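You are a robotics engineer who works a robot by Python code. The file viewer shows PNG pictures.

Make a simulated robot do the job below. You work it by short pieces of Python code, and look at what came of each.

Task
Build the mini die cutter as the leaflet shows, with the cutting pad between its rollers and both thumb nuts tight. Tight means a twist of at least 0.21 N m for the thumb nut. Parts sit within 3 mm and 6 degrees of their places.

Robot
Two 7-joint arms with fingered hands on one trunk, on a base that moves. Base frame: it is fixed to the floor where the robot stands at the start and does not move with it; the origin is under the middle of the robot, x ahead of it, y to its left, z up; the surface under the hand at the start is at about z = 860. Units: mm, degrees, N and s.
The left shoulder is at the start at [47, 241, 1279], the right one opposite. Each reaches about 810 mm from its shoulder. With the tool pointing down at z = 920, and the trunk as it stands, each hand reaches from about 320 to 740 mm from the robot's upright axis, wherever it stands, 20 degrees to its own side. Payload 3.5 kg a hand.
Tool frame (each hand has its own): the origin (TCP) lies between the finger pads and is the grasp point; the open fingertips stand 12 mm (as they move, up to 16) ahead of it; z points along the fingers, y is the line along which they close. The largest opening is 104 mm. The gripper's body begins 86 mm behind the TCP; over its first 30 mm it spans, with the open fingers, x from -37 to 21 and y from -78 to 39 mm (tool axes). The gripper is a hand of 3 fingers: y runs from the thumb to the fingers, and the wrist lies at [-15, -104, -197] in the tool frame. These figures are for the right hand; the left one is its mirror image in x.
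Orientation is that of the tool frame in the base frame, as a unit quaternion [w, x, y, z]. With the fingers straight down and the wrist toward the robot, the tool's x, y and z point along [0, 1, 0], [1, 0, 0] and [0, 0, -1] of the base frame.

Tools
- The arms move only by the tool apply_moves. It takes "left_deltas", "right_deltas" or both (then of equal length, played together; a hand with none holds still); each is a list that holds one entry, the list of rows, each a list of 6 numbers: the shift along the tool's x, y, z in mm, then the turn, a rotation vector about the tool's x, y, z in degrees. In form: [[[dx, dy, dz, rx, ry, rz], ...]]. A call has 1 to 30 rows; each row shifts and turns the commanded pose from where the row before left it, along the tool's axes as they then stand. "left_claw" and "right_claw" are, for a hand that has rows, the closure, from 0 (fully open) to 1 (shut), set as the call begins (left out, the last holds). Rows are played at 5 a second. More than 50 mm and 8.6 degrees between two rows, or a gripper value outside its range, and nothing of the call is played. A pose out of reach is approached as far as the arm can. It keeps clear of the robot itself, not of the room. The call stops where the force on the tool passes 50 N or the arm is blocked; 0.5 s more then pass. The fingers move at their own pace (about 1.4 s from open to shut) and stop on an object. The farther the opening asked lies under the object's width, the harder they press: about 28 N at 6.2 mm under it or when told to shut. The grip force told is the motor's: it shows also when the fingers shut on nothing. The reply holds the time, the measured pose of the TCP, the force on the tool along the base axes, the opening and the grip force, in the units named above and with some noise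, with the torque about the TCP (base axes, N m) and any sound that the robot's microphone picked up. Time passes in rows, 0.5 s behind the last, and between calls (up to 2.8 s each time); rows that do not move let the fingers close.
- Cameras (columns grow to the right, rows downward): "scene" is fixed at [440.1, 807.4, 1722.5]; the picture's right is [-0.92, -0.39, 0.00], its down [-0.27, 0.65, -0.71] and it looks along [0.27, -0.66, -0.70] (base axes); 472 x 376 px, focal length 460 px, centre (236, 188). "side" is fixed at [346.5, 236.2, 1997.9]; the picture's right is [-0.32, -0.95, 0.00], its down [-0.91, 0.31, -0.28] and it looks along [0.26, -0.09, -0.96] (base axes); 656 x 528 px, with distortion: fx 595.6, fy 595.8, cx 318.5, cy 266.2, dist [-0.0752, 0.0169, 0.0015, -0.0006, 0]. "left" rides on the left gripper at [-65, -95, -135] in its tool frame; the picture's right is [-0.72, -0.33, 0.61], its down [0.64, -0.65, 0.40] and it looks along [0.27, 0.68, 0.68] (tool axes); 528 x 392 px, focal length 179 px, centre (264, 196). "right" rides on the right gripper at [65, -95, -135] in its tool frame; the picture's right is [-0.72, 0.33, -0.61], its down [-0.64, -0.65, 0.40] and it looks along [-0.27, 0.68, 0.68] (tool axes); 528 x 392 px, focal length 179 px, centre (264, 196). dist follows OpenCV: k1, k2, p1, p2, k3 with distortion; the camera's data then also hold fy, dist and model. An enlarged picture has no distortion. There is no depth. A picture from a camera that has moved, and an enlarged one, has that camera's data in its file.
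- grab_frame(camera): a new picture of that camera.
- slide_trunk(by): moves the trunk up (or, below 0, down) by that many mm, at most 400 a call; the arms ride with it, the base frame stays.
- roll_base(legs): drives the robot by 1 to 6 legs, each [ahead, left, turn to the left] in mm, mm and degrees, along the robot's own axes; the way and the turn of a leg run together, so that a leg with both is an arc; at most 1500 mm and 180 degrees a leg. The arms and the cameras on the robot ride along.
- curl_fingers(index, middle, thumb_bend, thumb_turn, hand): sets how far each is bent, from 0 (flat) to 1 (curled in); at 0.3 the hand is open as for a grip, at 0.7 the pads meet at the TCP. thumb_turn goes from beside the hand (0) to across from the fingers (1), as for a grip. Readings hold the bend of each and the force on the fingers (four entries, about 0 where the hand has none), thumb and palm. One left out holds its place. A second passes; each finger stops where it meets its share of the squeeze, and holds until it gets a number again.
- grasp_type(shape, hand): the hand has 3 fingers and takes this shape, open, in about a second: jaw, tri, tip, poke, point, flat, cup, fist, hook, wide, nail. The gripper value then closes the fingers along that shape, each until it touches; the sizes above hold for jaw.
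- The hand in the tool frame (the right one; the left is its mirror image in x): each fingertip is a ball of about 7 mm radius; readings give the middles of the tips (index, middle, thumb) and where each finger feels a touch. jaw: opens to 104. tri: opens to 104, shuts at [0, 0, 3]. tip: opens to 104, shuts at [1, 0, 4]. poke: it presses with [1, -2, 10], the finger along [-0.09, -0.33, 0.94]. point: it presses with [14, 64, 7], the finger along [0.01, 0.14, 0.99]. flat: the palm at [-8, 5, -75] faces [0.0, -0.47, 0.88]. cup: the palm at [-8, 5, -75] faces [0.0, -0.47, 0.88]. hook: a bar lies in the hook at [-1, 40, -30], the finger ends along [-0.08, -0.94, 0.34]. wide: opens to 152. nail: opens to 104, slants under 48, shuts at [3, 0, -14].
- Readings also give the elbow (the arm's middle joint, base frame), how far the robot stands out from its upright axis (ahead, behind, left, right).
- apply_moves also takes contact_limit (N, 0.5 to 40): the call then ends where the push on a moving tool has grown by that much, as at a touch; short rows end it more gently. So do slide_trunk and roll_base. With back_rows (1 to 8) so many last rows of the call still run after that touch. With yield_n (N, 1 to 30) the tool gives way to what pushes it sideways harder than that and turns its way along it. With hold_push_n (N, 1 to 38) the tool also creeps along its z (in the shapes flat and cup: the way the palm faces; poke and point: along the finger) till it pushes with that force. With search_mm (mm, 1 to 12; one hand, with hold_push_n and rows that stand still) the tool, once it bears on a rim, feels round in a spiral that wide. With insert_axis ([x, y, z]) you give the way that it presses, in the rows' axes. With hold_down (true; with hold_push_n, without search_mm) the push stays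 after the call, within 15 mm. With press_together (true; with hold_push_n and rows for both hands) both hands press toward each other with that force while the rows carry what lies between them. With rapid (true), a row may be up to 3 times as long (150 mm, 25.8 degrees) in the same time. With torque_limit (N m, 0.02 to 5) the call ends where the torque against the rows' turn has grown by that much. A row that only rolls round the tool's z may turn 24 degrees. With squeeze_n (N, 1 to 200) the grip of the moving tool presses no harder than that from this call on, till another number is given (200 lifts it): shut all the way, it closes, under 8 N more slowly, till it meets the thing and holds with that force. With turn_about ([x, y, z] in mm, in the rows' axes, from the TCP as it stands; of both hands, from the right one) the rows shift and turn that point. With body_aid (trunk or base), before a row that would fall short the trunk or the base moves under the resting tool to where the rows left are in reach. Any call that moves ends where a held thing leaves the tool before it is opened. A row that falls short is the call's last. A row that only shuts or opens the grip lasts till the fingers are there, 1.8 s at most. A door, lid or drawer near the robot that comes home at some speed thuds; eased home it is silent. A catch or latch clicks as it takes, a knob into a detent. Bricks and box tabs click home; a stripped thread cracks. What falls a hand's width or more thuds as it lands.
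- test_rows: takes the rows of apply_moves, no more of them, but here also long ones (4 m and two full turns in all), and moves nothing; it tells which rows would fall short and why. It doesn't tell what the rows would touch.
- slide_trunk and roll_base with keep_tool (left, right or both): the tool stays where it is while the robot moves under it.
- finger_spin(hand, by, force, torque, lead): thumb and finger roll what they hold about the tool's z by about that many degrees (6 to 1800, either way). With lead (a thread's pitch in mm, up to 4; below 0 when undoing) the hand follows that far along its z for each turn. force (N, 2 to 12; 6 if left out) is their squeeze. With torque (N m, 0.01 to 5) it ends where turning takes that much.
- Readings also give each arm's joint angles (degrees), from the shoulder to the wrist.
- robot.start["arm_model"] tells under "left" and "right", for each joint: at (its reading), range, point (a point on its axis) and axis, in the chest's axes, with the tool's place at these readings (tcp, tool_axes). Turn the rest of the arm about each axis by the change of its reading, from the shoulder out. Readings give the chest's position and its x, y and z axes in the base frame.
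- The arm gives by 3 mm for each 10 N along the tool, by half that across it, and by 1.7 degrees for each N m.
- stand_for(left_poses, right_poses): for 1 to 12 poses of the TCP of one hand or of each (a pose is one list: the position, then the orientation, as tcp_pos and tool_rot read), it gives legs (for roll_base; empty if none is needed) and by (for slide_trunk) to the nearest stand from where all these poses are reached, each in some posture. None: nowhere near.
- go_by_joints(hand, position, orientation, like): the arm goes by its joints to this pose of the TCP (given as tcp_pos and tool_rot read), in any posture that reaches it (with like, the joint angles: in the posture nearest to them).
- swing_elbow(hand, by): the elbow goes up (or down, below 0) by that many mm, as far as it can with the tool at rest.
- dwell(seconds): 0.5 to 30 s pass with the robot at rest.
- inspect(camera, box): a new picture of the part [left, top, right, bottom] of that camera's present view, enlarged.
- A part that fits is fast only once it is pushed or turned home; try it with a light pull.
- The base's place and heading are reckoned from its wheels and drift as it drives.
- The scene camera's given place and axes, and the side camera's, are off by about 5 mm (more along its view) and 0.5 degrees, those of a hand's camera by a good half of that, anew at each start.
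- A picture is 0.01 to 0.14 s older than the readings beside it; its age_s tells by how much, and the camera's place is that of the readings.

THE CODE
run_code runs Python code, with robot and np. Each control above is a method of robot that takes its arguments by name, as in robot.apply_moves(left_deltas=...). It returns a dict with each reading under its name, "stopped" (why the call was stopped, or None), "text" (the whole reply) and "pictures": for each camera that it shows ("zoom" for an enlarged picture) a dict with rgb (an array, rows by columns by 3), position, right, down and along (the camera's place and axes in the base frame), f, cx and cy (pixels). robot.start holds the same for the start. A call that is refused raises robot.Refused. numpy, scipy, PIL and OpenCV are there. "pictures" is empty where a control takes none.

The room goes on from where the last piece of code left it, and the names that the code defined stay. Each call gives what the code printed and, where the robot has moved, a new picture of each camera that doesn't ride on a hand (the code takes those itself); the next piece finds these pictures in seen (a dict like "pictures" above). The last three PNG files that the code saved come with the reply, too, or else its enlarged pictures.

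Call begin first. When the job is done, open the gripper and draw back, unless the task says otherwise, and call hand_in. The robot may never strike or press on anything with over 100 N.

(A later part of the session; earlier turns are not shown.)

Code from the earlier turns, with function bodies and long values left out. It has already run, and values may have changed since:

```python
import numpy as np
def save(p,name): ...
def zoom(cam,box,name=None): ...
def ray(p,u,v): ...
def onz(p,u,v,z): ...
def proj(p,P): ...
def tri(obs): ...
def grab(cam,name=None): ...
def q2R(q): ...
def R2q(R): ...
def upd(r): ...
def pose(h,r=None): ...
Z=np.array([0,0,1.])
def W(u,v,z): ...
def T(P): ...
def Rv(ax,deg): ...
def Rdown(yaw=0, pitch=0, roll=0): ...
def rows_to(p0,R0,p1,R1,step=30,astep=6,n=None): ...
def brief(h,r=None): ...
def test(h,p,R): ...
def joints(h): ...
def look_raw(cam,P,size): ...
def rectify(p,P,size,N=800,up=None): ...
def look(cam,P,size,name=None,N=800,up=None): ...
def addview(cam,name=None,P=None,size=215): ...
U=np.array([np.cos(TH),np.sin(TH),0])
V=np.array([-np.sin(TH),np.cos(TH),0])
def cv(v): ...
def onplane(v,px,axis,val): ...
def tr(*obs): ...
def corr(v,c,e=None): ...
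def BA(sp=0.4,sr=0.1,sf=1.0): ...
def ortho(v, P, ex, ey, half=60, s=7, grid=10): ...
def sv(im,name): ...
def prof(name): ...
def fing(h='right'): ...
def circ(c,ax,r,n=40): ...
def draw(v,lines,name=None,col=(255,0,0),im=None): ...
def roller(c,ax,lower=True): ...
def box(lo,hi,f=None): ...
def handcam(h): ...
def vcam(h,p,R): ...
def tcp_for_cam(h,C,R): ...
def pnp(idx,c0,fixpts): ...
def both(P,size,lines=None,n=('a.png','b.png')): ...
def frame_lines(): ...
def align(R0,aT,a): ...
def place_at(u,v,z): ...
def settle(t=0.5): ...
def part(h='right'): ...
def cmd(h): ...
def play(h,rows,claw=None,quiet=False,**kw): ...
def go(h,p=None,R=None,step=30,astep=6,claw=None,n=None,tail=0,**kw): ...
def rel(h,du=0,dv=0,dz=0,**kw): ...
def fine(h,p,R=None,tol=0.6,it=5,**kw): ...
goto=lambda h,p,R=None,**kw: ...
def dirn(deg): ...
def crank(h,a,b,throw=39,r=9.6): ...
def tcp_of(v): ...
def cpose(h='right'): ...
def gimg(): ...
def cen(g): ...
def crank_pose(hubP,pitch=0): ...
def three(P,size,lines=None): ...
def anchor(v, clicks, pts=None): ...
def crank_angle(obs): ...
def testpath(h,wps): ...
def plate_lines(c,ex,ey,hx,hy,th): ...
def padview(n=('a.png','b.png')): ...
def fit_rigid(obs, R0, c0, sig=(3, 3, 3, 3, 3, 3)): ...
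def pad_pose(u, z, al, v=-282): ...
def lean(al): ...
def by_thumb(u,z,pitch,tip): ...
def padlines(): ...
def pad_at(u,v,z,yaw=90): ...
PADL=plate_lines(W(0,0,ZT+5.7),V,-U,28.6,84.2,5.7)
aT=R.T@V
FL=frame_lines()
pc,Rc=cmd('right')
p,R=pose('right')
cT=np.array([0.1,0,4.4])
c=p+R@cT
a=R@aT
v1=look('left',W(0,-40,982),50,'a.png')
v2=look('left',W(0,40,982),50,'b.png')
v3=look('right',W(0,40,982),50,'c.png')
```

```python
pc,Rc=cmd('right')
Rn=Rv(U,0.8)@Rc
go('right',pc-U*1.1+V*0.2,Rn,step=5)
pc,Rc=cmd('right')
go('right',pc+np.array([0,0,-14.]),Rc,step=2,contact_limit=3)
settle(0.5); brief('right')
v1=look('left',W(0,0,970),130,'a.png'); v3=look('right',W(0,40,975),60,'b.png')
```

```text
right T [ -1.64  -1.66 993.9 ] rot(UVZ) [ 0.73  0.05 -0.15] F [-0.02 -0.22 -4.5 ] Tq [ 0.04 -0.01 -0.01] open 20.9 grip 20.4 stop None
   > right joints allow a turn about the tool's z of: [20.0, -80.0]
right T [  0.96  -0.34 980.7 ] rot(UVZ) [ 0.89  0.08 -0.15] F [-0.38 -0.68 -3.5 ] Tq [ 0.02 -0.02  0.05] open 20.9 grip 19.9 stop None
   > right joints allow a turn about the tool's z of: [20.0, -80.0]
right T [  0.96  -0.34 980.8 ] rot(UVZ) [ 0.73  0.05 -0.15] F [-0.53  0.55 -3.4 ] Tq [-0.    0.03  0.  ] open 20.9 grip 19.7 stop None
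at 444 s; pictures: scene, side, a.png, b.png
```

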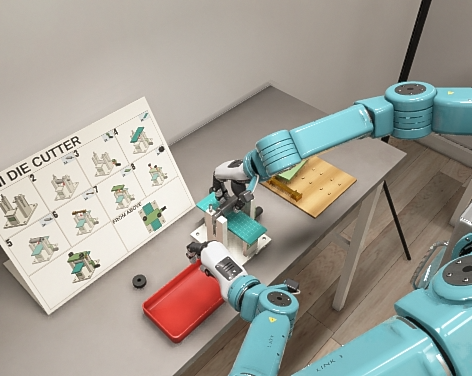

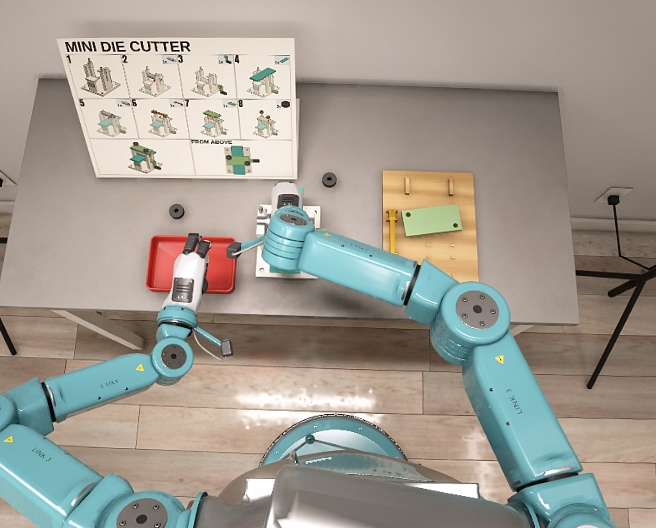

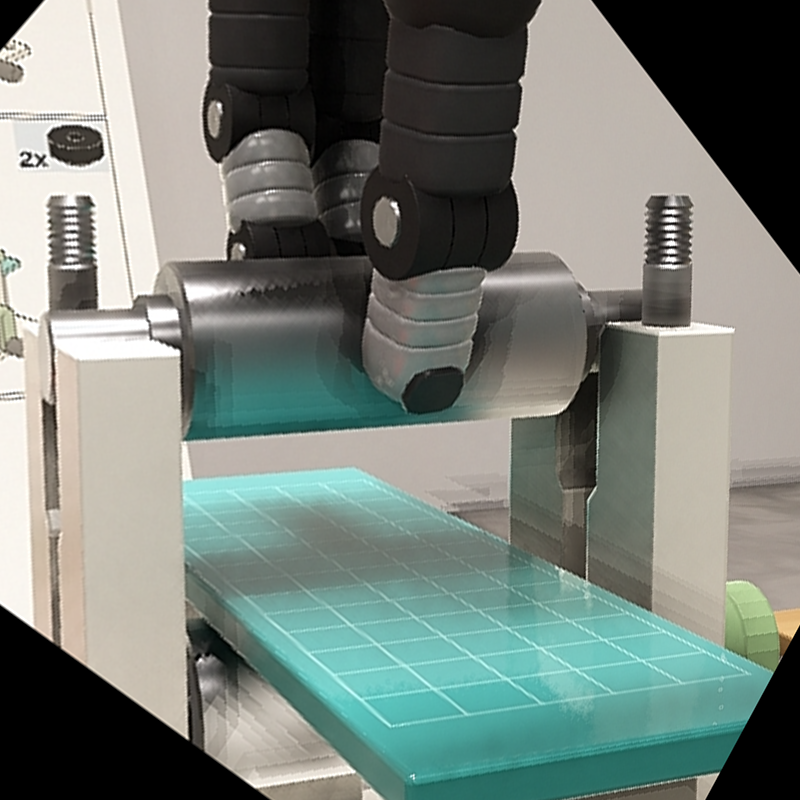

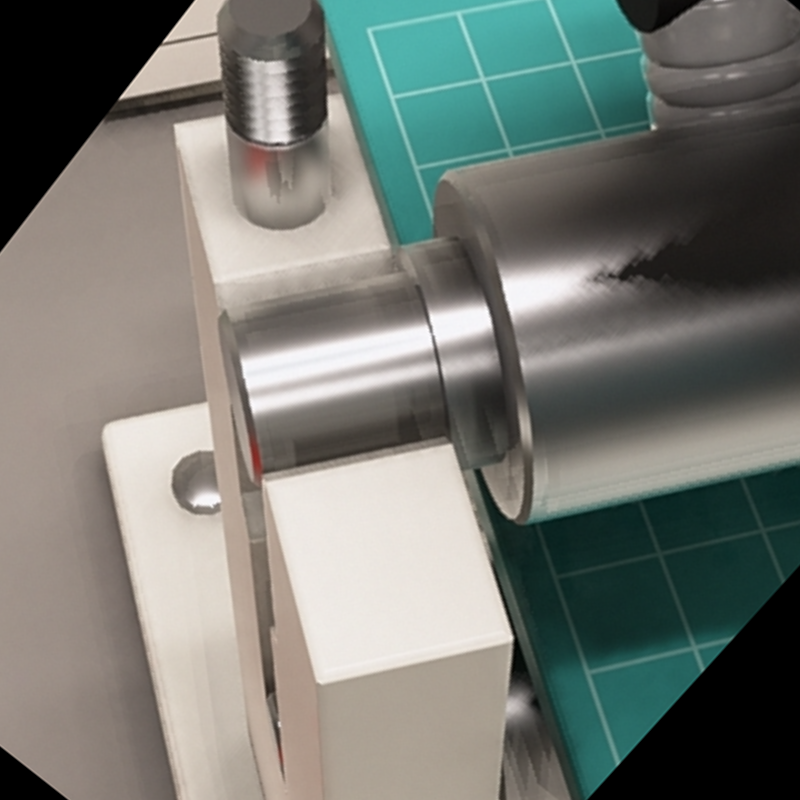

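```python
pc,Rc=cmd('right')
go('right',pc+np.array([0,0,-20.]),Rc,step=3,contact_limit=3)
pc,Rc=cmd('right')
go('right',pc+np.array([0,0,-7.]),Rc,step=0.7,contact_limit=3)
settle(0.5); brief('right')
v1=look('left',W(0,0,955),130,'a.png'); v3=look('right',W(0,20,955),110,'b.png')
```

```text
right T [  0.95  -0.88 958.7 ] rot(UVZ) [0.7  0.21 0.17] F [-0.09 -0.04 -2.5 ] Tq [-0.01  0.01 -0.03] open 20.6 grip 19.7 stop None
   > right joints allow a turn about the tool's z of: [20.0, -80.0]
right T [  0.28  -0.82 957.5 ] rot(UVZ) [0.73 0.05 0.17] F [ 0.01 -0.32 -2.2 ] Tq [-0.03 -0.01 -0.04] open 20.6 grip 19.9 stop stopped in row 7 (right hand): the force on the tool changed by as much as was asked; the commanded pose now lies on the row's line, as far along as the tool got
   > right joints allow a turn about the tool's z of: [20.0, -80.0]
   > stopped in row 7 (right hand): the force on the tool changed by as much as was asked; the commanded pose now lies on the row's line, as far along as the tool got
right T [  0.28  -0.82 957.5 ] rot(UVZ) [0.73 0.05 0.17] F [ 0.27  0.42 -1.4 ] Tq [-0.04 -0.   -0.04] open 20.6 grip 20.1 stop None
at 448 s; pictures: scene, side, a.png, b.png
```

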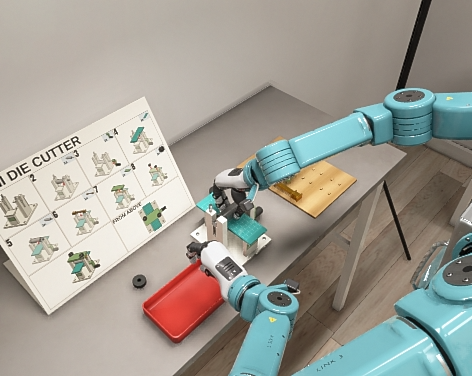

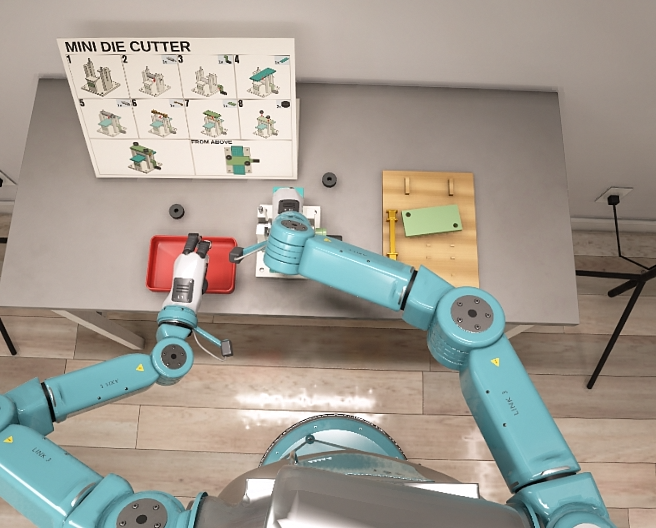

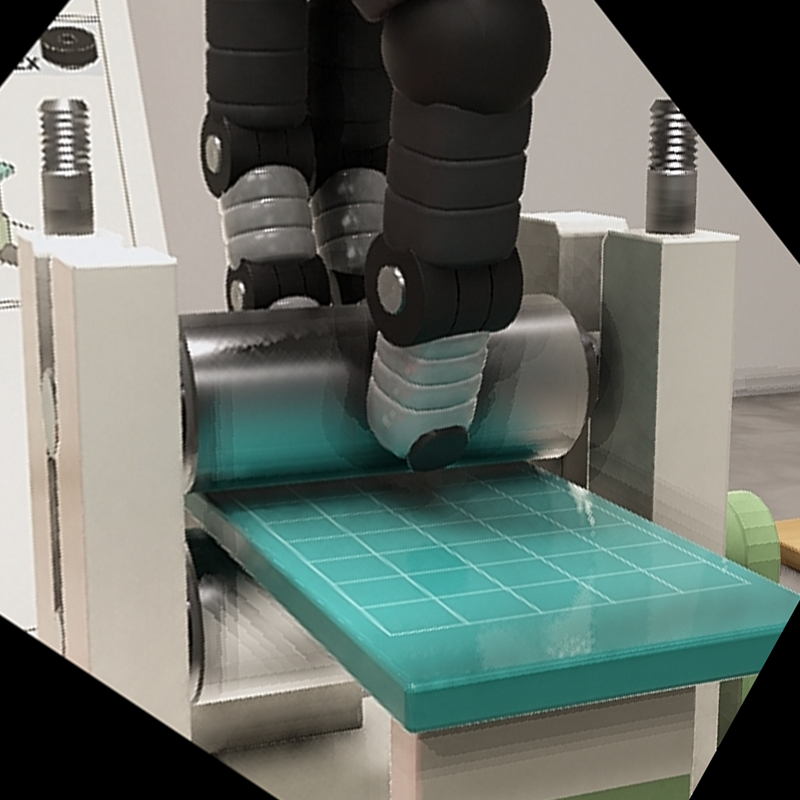

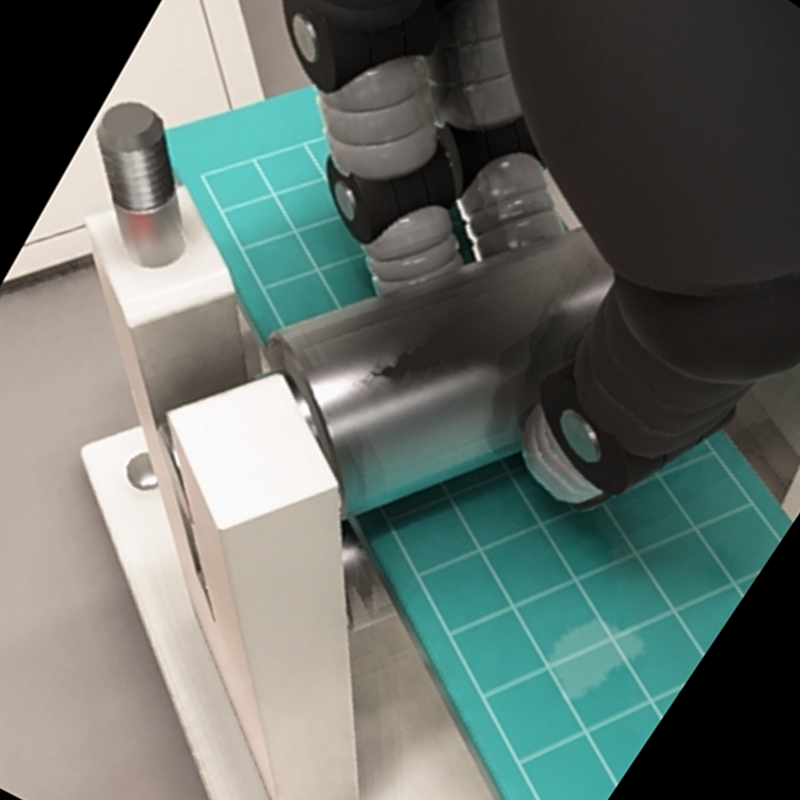

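```python
pc,Rc=cmd('right')
go('right',pc+np.array([0,0,-0.4]),Rc,step=1,tail=2)
play('right',[[0]*6]*6,0.62,squeeze_n=200)
fing('right')
pc,Rc=cmd('right')
go('right',pc+np.array([0,0,30.]),Rc,step=5,contact_limit=4)
go('right',W(0,0,1050),Rdown(),step=15)
settle(0.5)
vl,vr,vs=three(W(0,0,950),200,FL+roller(W(0,0,952),V,False)+PADL)
```

```text
right T [  0.41  -0.87 957.7 ] rot(UVZ) [0.73 0.05 0.17] F [-1.27 -0.59 -2.1 ] Tq [-0.04 -0.   -0.03] open 20.6 grip 19.8 stop None
   > right joints allow a turn about the tool's z of: [20.0, -80.0]
right T [  0.64   1.04 956.7 ] rot(UVZ) [0.89 0.08 0.33] F [0.57 0.75 0.7 ] Tq [ 0.02 -0.03  0.02] open 38.0 grip 0.0 stop None
   > right joints allow a turn about the tool's z of: [20.0, -80.0]
tips [[5.8, 26.5, 4.2], [-10.8, 26.4, 3.9], [0.5, -27.7, 2.9]] ff [0.0, 0.0, 0.0, 0.1, 0.0, 0.1] bend [0.55, 0.55, 0.55, 1.0] {}
right T [ -0.61  -0.73 987.3 ] rot(UVZ) [0.89 0.08 0.08] F [-0.64  0.83  0.7 ] Tq [ 0.   -0.01  0.  ] open 38.0 grip 0.1 stop None
   > right joints allow a turn about the tool's z of: [20.0, -80.0]
right T [  -0.77   -0.04 1048.6 ] rot(UVZ) [ 0.16  0.03 -0.15] F [0.05 0.98 1.1 ] Tq [-0.01 -0.01 -0.01] open 38.0 grip 0.0 stop None
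   > right joints allow a turn about the tool's z of: [20.0, -90.0]
at 455 s; pictures: scene, side, a.png, b.png, c.png
```

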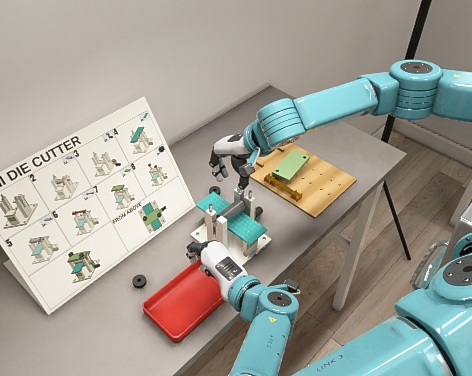

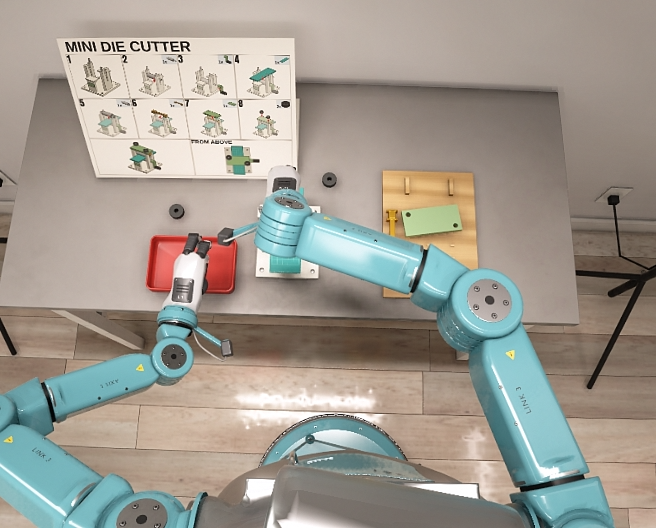

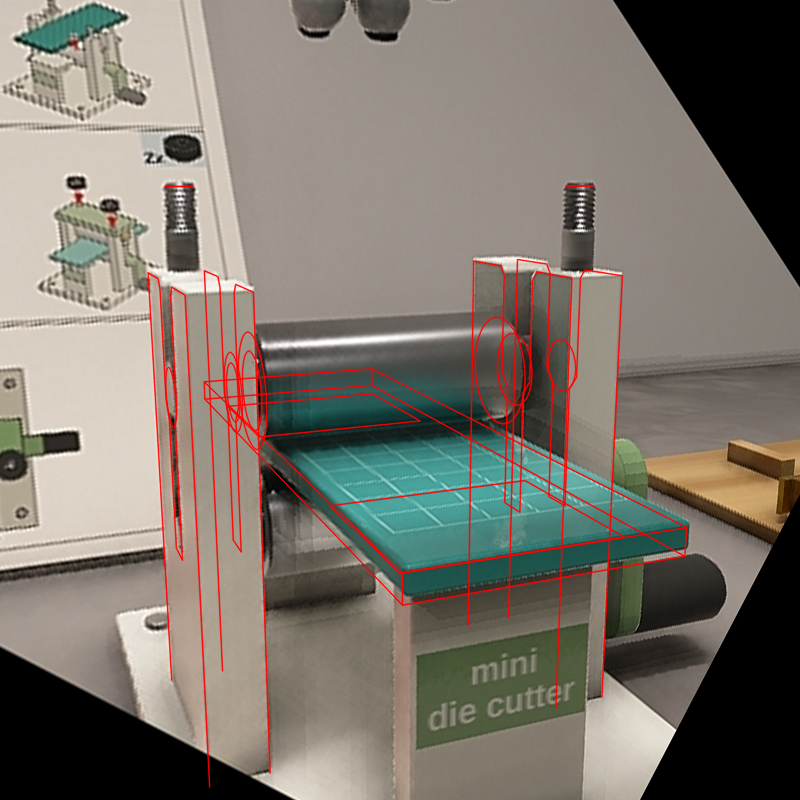

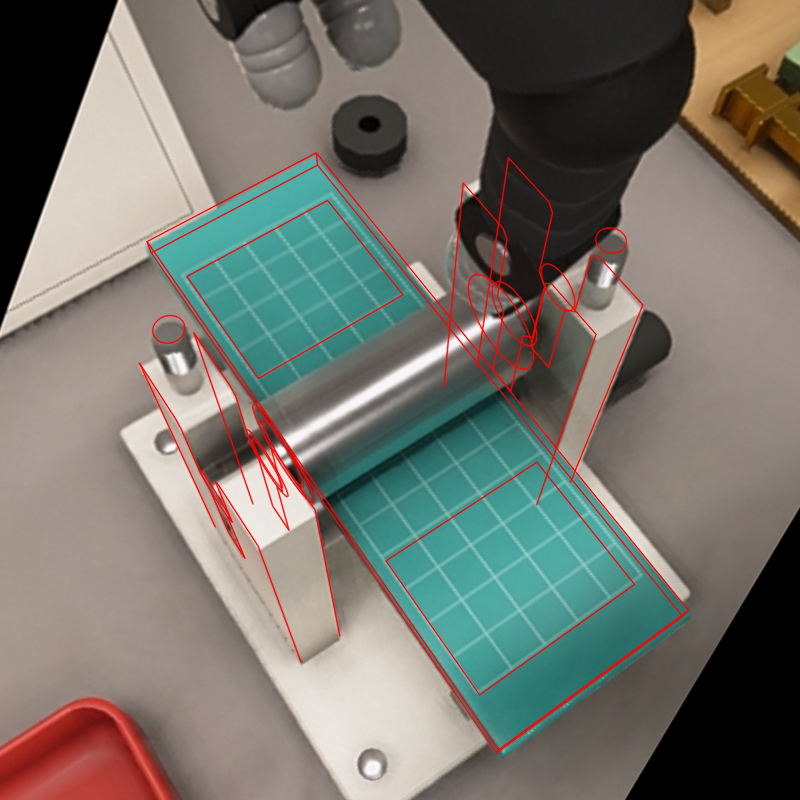

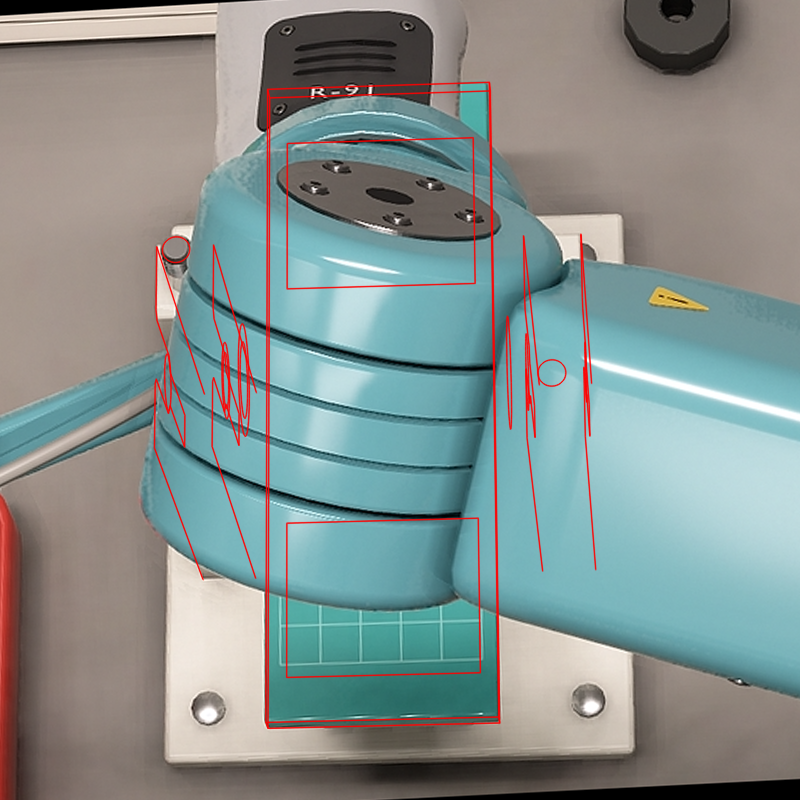

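```python
go('right',W(-10,-190,1000),Rdown(60),step=30,astep=7)
settle(0.5)
v1=look('right',W(10,-203,878),140,'a.png')
v2=look('side',W(10,-203,878),140,'b.png')
v3=look('scene',W(10,-203,878),140,'c.png')
```

```text
right T [ -11.68 -191.07 1001.6 ] rot(UVZ) [ 0.09 -0.5  59.77] F [ 0.07 -0.19 -0.6 ] Tq [ 0.01 -0.02 -0.03] open 38.0 grip 0.1 stop None
   > right joints allow a turn about the tool's z of: [160.0, -70.0]
at 457 s; pictures: scene, side, a.png, b.png, c.png
```

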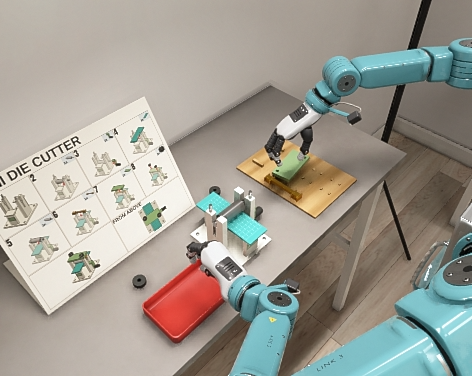

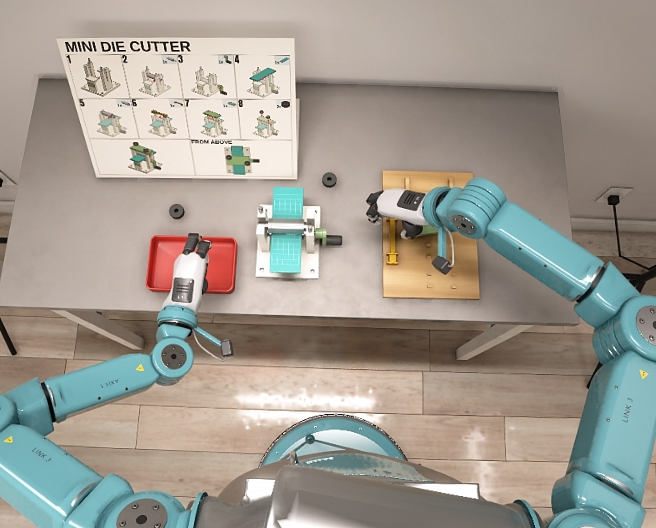

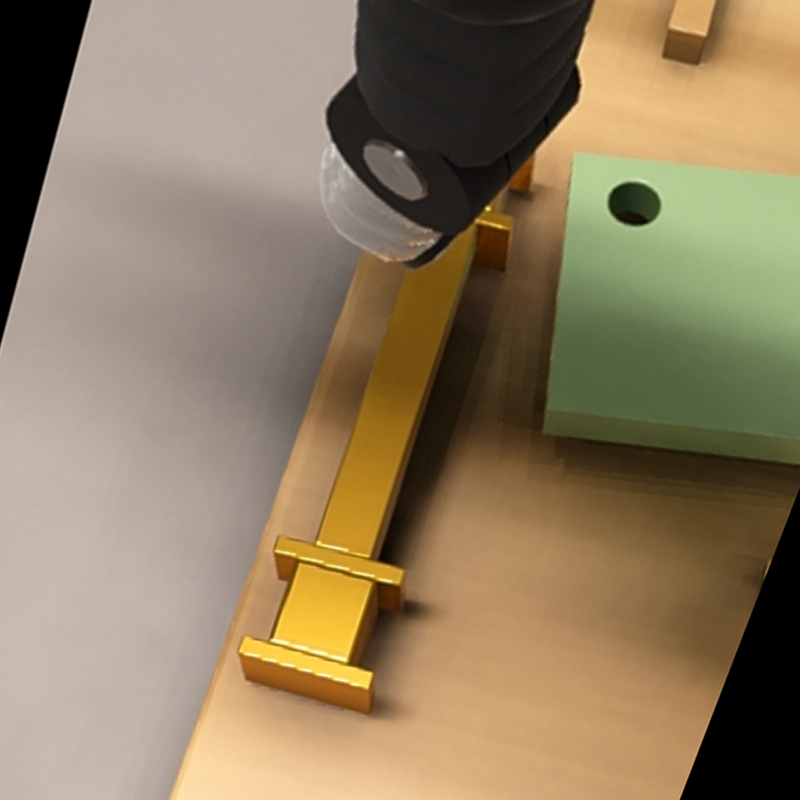

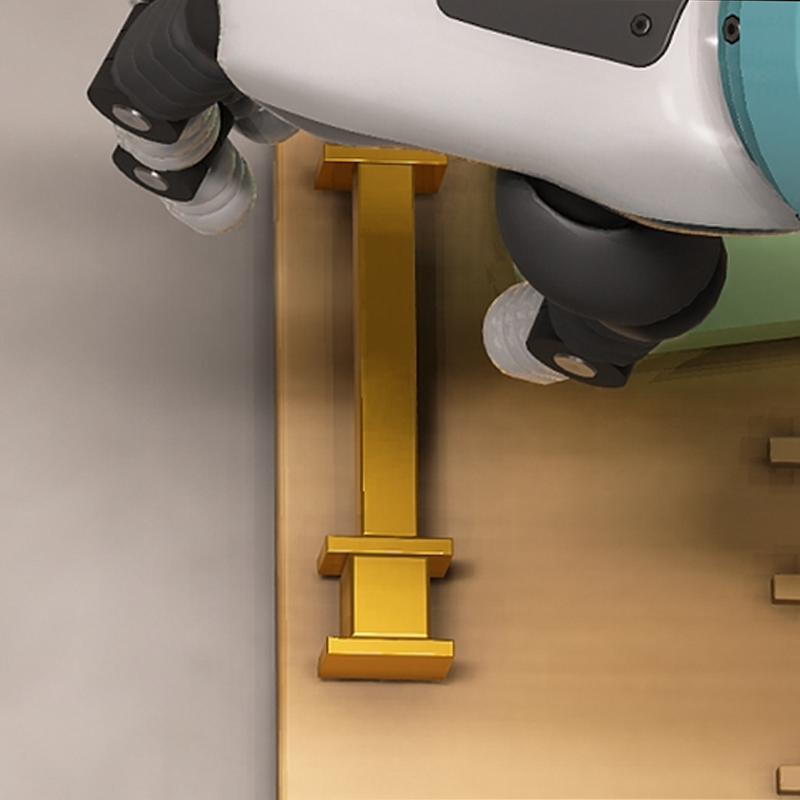

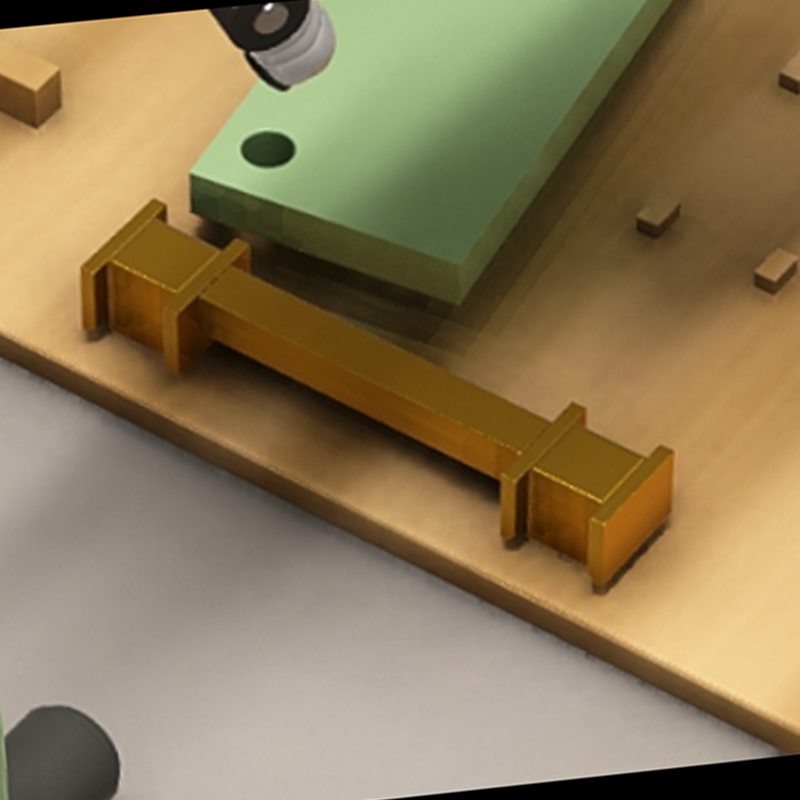

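```python
from PIL import Image
def zoom(cam,box,name):
    r=robot.inspect(camera=cam,box=box); im=r['pictures']['zoom']['rgb']; Image.fromarray(np.array(im).astype('uint8')).save(name); return r['pictures']['zoom']
zoom('side',[135,95,195,142],'a.png'); zoom('side',[188,95,248,142],'b.png')
vL=look('left',W(175,200,965),130,'c.png')
```

```text
Traceback (most recent call last):
  File "code114", line 5, in <module>
    vL=look('left',W(175,200,965),130,'c.png')
  File "code12", line 22, in look
    p=look_raw(cam,np.array(P,float),size); q=rectify(p,P,size,N,up); q['raw']=p;q['cam']=cam
  File "code12", line 10, in look_raw
    return zoom(cam,[np.floor(lo[0]),np.floor(lo[1]),np.ceil(hi[0]),np.ceil(hi[1])])
TypeError: zoom() missing 1 required positional argument: 'name'
at 457 s; pictures: a.png, b.png
```

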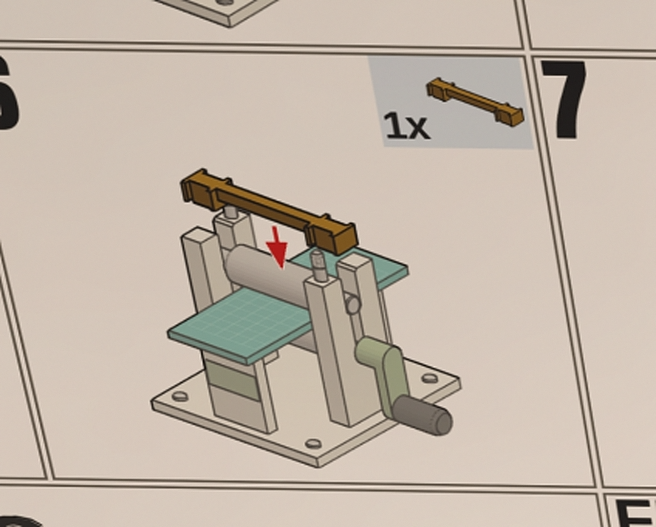

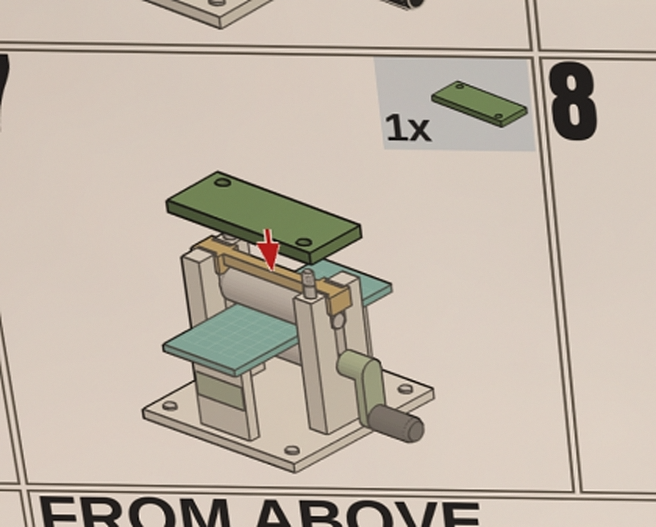

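```python
def zoom(cam,box,name=None):
    r=robot.inspect(camera=cam,box=[int(b) for b in box]); p=r['pictures']['zoom']
    if name: Image.fromarray(np.array(p['rgb']).astype('uint8')).save(name)
    return p
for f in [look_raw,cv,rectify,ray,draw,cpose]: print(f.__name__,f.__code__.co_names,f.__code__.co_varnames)
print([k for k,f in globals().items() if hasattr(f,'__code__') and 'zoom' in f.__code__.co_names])
vl=look('left',W(0,0,950),200); draw(vl,FL+PADL,'a.png')
vs=look('side',W(0,0,950),200); draw(vs,FL+PADL+roller(W(0,0,952),V,False),'b.png')
```

```text
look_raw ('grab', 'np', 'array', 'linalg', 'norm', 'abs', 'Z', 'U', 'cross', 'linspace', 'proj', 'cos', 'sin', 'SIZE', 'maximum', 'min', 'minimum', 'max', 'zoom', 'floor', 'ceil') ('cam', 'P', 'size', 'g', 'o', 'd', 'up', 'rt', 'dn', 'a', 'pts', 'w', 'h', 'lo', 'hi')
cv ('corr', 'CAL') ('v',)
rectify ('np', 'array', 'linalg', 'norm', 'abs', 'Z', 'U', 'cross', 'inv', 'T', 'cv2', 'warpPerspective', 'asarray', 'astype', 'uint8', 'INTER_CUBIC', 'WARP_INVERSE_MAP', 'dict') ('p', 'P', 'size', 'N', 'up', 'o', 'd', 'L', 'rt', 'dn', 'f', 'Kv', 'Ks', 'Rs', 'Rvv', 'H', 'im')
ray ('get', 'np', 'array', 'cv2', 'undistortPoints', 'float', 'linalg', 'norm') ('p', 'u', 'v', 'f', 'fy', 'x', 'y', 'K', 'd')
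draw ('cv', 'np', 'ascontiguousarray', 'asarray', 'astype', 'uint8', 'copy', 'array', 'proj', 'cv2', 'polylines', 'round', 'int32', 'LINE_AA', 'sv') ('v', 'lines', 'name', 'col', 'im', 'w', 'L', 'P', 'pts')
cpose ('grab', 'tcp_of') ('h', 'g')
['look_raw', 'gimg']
at 457 s; pictures: a.png, b.png
```

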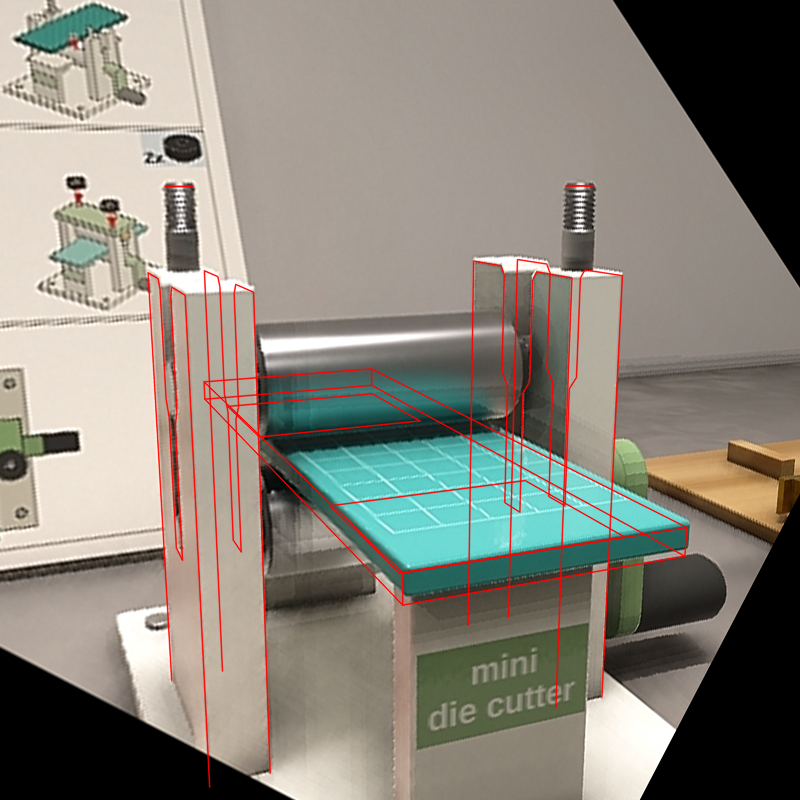

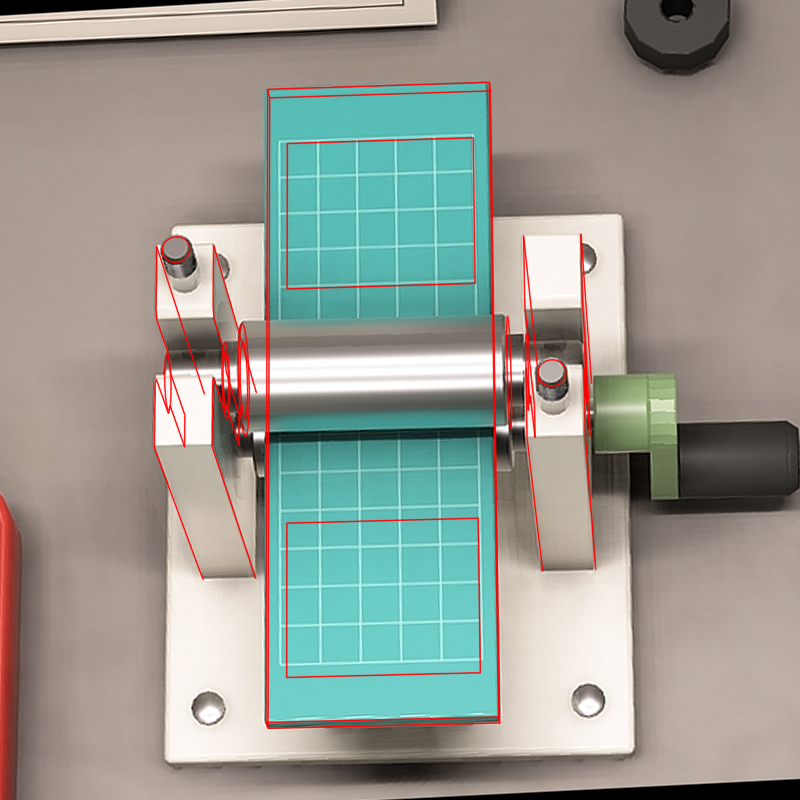

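```python
Yp={}
Yp['o_nl']=tr((v1,(239,648)),(v2,(328,654)),(v3,(604,521)))
Yp['o_nr']=tr((v1,(373,681)),(v2,(454,656)),(v3,(674,451)))
Yp['o_fl']=tr((v1,(245,636)),(v2,(328,639)),(v3,(591,516)))
Yp['o_fr']=tr((v1,(375,671)),(v2,(454,641)),(v3,(662,446)))
Yp['ob_nl']=tr((v1,(244,681)),(v2,(319,677)),(v3,(602,586)))
Yp['i_fl']=tr((v1,(279,536)),(v2,(328,536)),(v3,(501,474)))
Yp['i_fr']=tr((v1,(405,568)),(v2,(453,538)),(v3,(574,403)))
Yp['i_nl']=tr((v1,(274,548)),(v2,(328,552)),(v3,(514,479)))
Yp['i_nr']=tr((v1,(402,580)),(v2,(453,554)),(v3,(586,408)))
Yp['I_nl']=tr((v2,(325,161)),(v3,(178,310)))
Yp['I_nr']=tr((v2,(447,164)),(v3,(250,244)))
Yp['bar_l']=tr((v1,(317,543)),(v2,(364,535)),(v3,(518,450)))
Yp['bar_r']=tr((v1,(372,556)),(v2,(416,536)),(v3,(552,421)))
Yp['blk_nl']=tr((v1,(272,640)),(v2,(353,636)),(v3,(604,500)))
Yp['blk_nr']=tr((v1,(349,661)),(v2,(428,637)),(v3,(645,458)))
for k,x in Yp.items(): print(k,x)
zt=np.mean([Yp[k][0][2] for k in ['o_nl','o_nr','i_fl','i_fr']])
for px in [(81,267),(154,200),(94,272),(167,205),(165,305),(237,239)]: print(px,onplane(v3,px,'z',zt))
for px in [(215,308),(215,343),(498,444),(498,478)]: print(px,onplane(v3,px,'v',Yp['bar_l'][0][1]))
```

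```text
o_nl (array([ -44.83, -194.28,  883.93]), [0.35, 0.78, 0.98])
o_nr (array([ -44.08, -216.28,  882.52]), [0.44, 0.88, 0.54])
o_fl (array([ -42.23, -194.39,  883.42]), [0.58, 0.6, 1.06])
o_fr (array([ -41.85, -216.16,  882.5 ]), [0.32, 0.43, 0.64])
ob_nl (array([ -45.14, -194.22,  868.61]), [0.74, 0.26, 1.0])
i_fl (array([ -23.95, -194.29,  882.99]), [0.61, 0.34, 0.94])
i_fr (array([ -23.74, -215.99,  882.76]), [0.23, 0.17, 0.39])
i_nl (array([ -26.65, -194.24,  883.41]), [0.36, 0.62, 0.96])
i_nr (array([ -26.26, -216.04,  882.9 ]), [0.21, 0.56, 0.48])
I_nl (array([  43.72, -193.63,  884.92]), [0.24, 0.24])
I_nr (array([  44.16, -215.27,  883.92]), [0.05, 0.05])
bar_l (array([ -23.37, -200.6 ,  883.07]), [0.65, 0.57, 1.17])
bar_r (array([ -23.39, -209.91,  882.89]), [0.41, 0.54, 0.55])
blk_nl (array([ -41.71, -198.76,  883.46]), [0.54, 0.51, 0.85])
blk_nr (array([ -41.43, -211.67,  882.93]), [0.46, 0.42, 0.74])
(81, 267) [  65.29 -194.18  883.05]
(154, 200) [  65.12 -215.45  883.05]
(94, 272) [  62.69 -194.47  883.05]
(167, 205) [  62.49 -215.73  883.05]
(165, 305) [  47.72 -194.9   883.05]
(237, 239) [  47.36 -215.75  883.05]
(215, 308) [  41.18 -200.6   881.53]
(215, 343) [  41.24 -200.6   873.08]
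(498, 444) [ -18.1  -200.6   882.35]
(498, 478) [ -18.32 -200.6   874.32]
at 457 s; pictures: none, as the robot has not moved
```

```python
def yoke(c,ax,up=Z):
    # c = centre of top face
    ax=np.array(ax)/np.linalg.norm(ax); up=up-ax*(up@ax); up=up/np.linalg.norm(up); sd=np.cross(up,ax); L=[]
    def bx(s0,s1,w,h):
        P=lambda s,t,z:c+ax*s+sd*t+up*z
        for z in (0,-h): L.append(np.array([P(s0,-w,z),P(s1,-w,z),P(s1,w,z),P(s0,w,z),P(s0,-w,z)]))
        for s in (s0,s1):
            for t in (-w,w): L.append(np.array([P(s,t,0),P(s,t,-h)]))
    bx(-34.2,34.2,4.7,8.5)
    for g in (1,-1):
        bx(g*34.2,g*36.9,11,15.5); bx(g*52.5,g*55,11,15.5)
    return L
Yc=W(10.3,-205.1,883.0); Ya=U*np.cos(np.radians(0.25))+V*np.sin(np.radians(0.25))
go('right',W(2,-205.1,925),Rdown(90.2),step=15,astep=5,claw=0.80,tail=3)
settle(0.5); brief('right'); fing('right')
p,R=pose('right')
tips=[[6,17,4],[-11,17,4],[0,-17.7,3]]
def tiplines(p,R,tips,r=7.3): 
    L=[]
    for t in tips:
        c=p+R@np.array(t,float); L+= [circ(c,Z,r)]
    return L
vr=look('right',W(5,-205,890),130); draw(vr,yoke(Yc,Ya),'a.png')
vc=look('scene',W(5,-205,890),130); draw(vc,yoke(Yc,Ya),'b.png')
vs=look('side',W(5,-205,890),130); draw(vs,yoke(Yc,Ya),'c.png')
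```

```text
right T [   1.54 -204.64  925.6 ] rot(UVZ) [ 0.21 -0.14 90.1 ] F [ 0.22 -0.02  0.5 ] Tq [-0.01  0.03 -0.02] open 18.2 grip 0.0 stop None
   > right joints allow a turn about the tool's z of: [180.0, -20.0]
right T [   1.64 -204.6   925.8 ] rot(UVZ) [ 0.14 -0.25 90.08] F [ 0.42 -0.27 -0.1 ] Tq [-0.04  0.01  0.  ] open 18.2 grip 0.0 stop None
tips [[6.4, 17.4, 4.2], [-10.6, 17.4, 4.0], [0.1, -17.9, 3.3]] ff [0.0, 0.0, 0.0, 0.0, 0.0, 0.0] bend [0.62, 0.62, 0.63, 1.0] {}
at 460 s; pictures: scene, side, a.png, b.png, c.png
```

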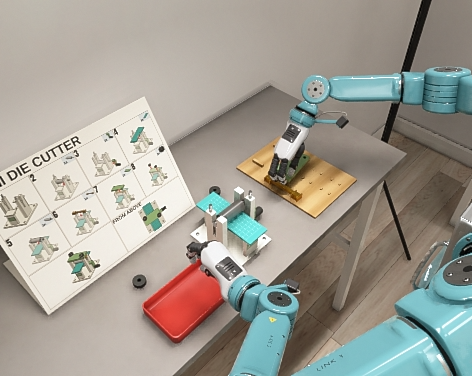

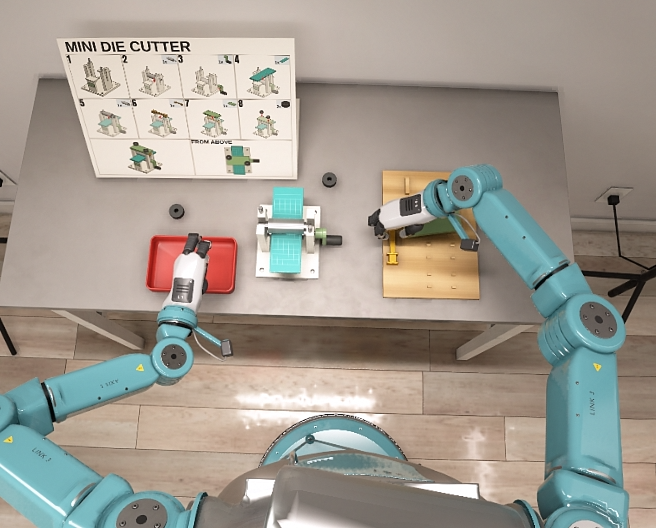

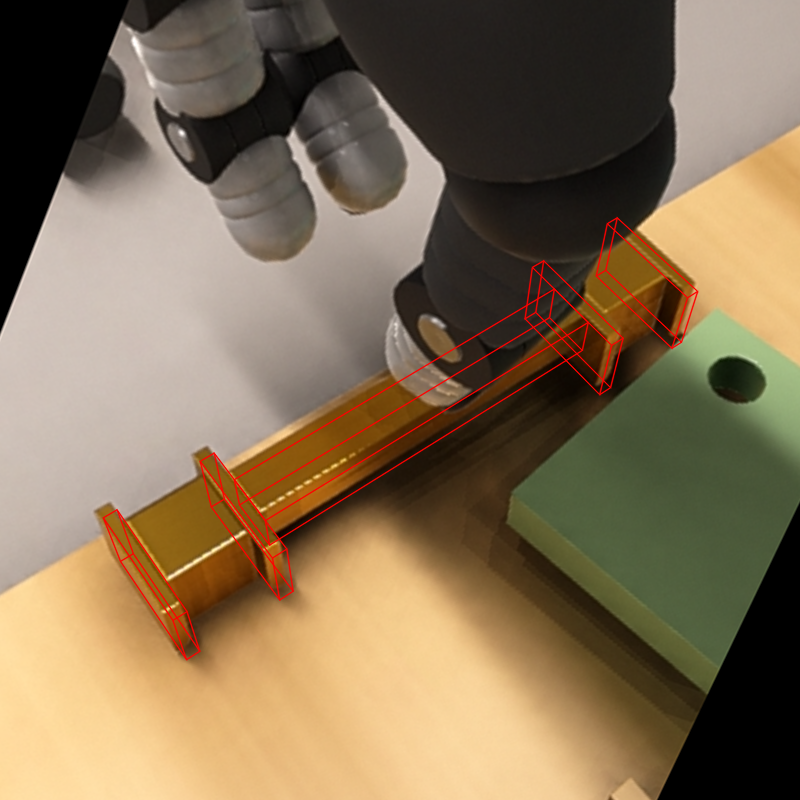

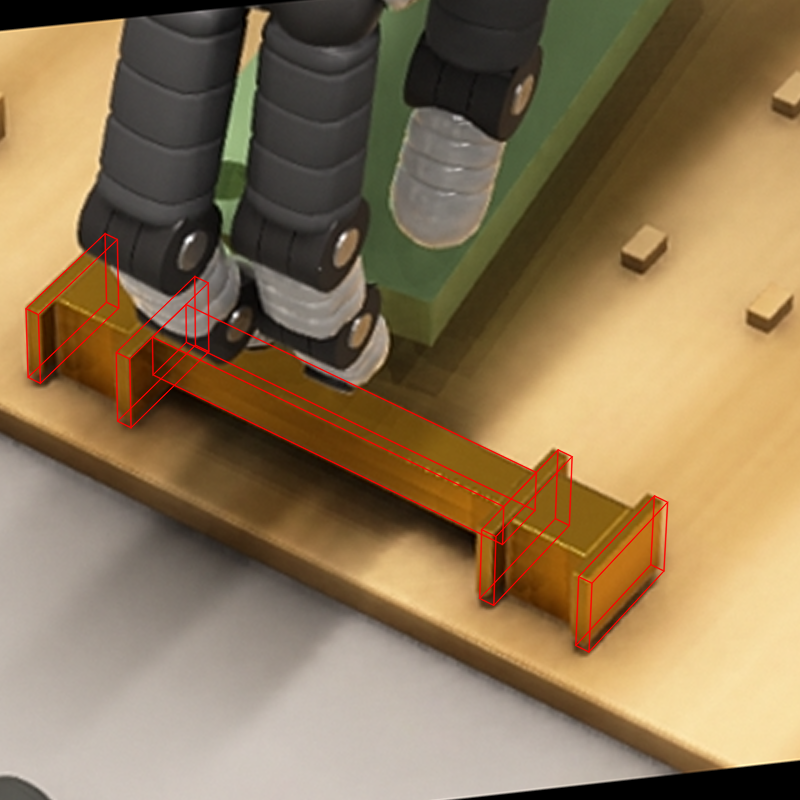

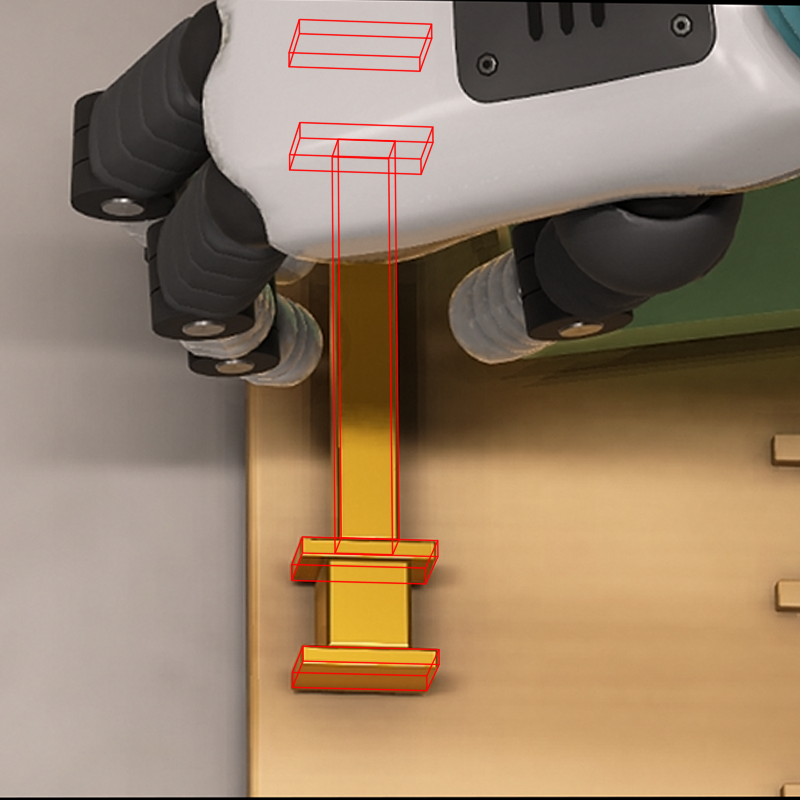

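```python
go('right',W(1.5,-204.8,895),Rdown(90.2),step=6,contact_limit=3)
go('right',W(1.5,-204.8,883.3),Rdown(90.2),step=2,contact_limit=2.5)
settle(0.5); brief('right'); fing('right')
vr=look('right',W(5,-205,882),80,'a.png')
vc=look('scene',W(5,-205,882),110,'b.png')
vs=look('side',W(5,-205,882),110,'c.png')
```

```text
right T [   1.1 -204.6  895.5] rot(UVZ) [ 0.14 -0.25 90.08] F [ 0.42 -0.8  -0.1 ] Tq [-0.   -0.02 -0.02] open 18.2 grip 0.0 stop None
   > right joints allow a turn about the tool's z of: [170.0, -10.0]
right T [   1.43 -204.36  885.  ] rot(UVZ) [ 0.14 -0.25 90.08] F [-0.9  0.4 -0.4] Tq [0.   0.02 0.  ] open 18.2 grip 0.0 stop None
   > right joints allow a turn about the tool's z of: [30.0, -10.0]
right T [   1.41 -204.58  885.  ] rot(UVZ) [ 0.14 -0.25 90.08] F [-0.22  0.02 -0.3 ] Tq [-0.02  0.   -0.01] open 18.2 grip 0.1 stop None
tips [[6.4, 17.4, 4.2], [-10.6, 17.4, 4.0], [0.1, -17.9, 3.3]] ff [0.0, 0.0, 0.1, 0.0, 0.1, 0.0] bend [0.62, 0.62, 0.63, 1.0] {}
at 464 s; pictures: scene, side, a.png, b.png, c.png
```

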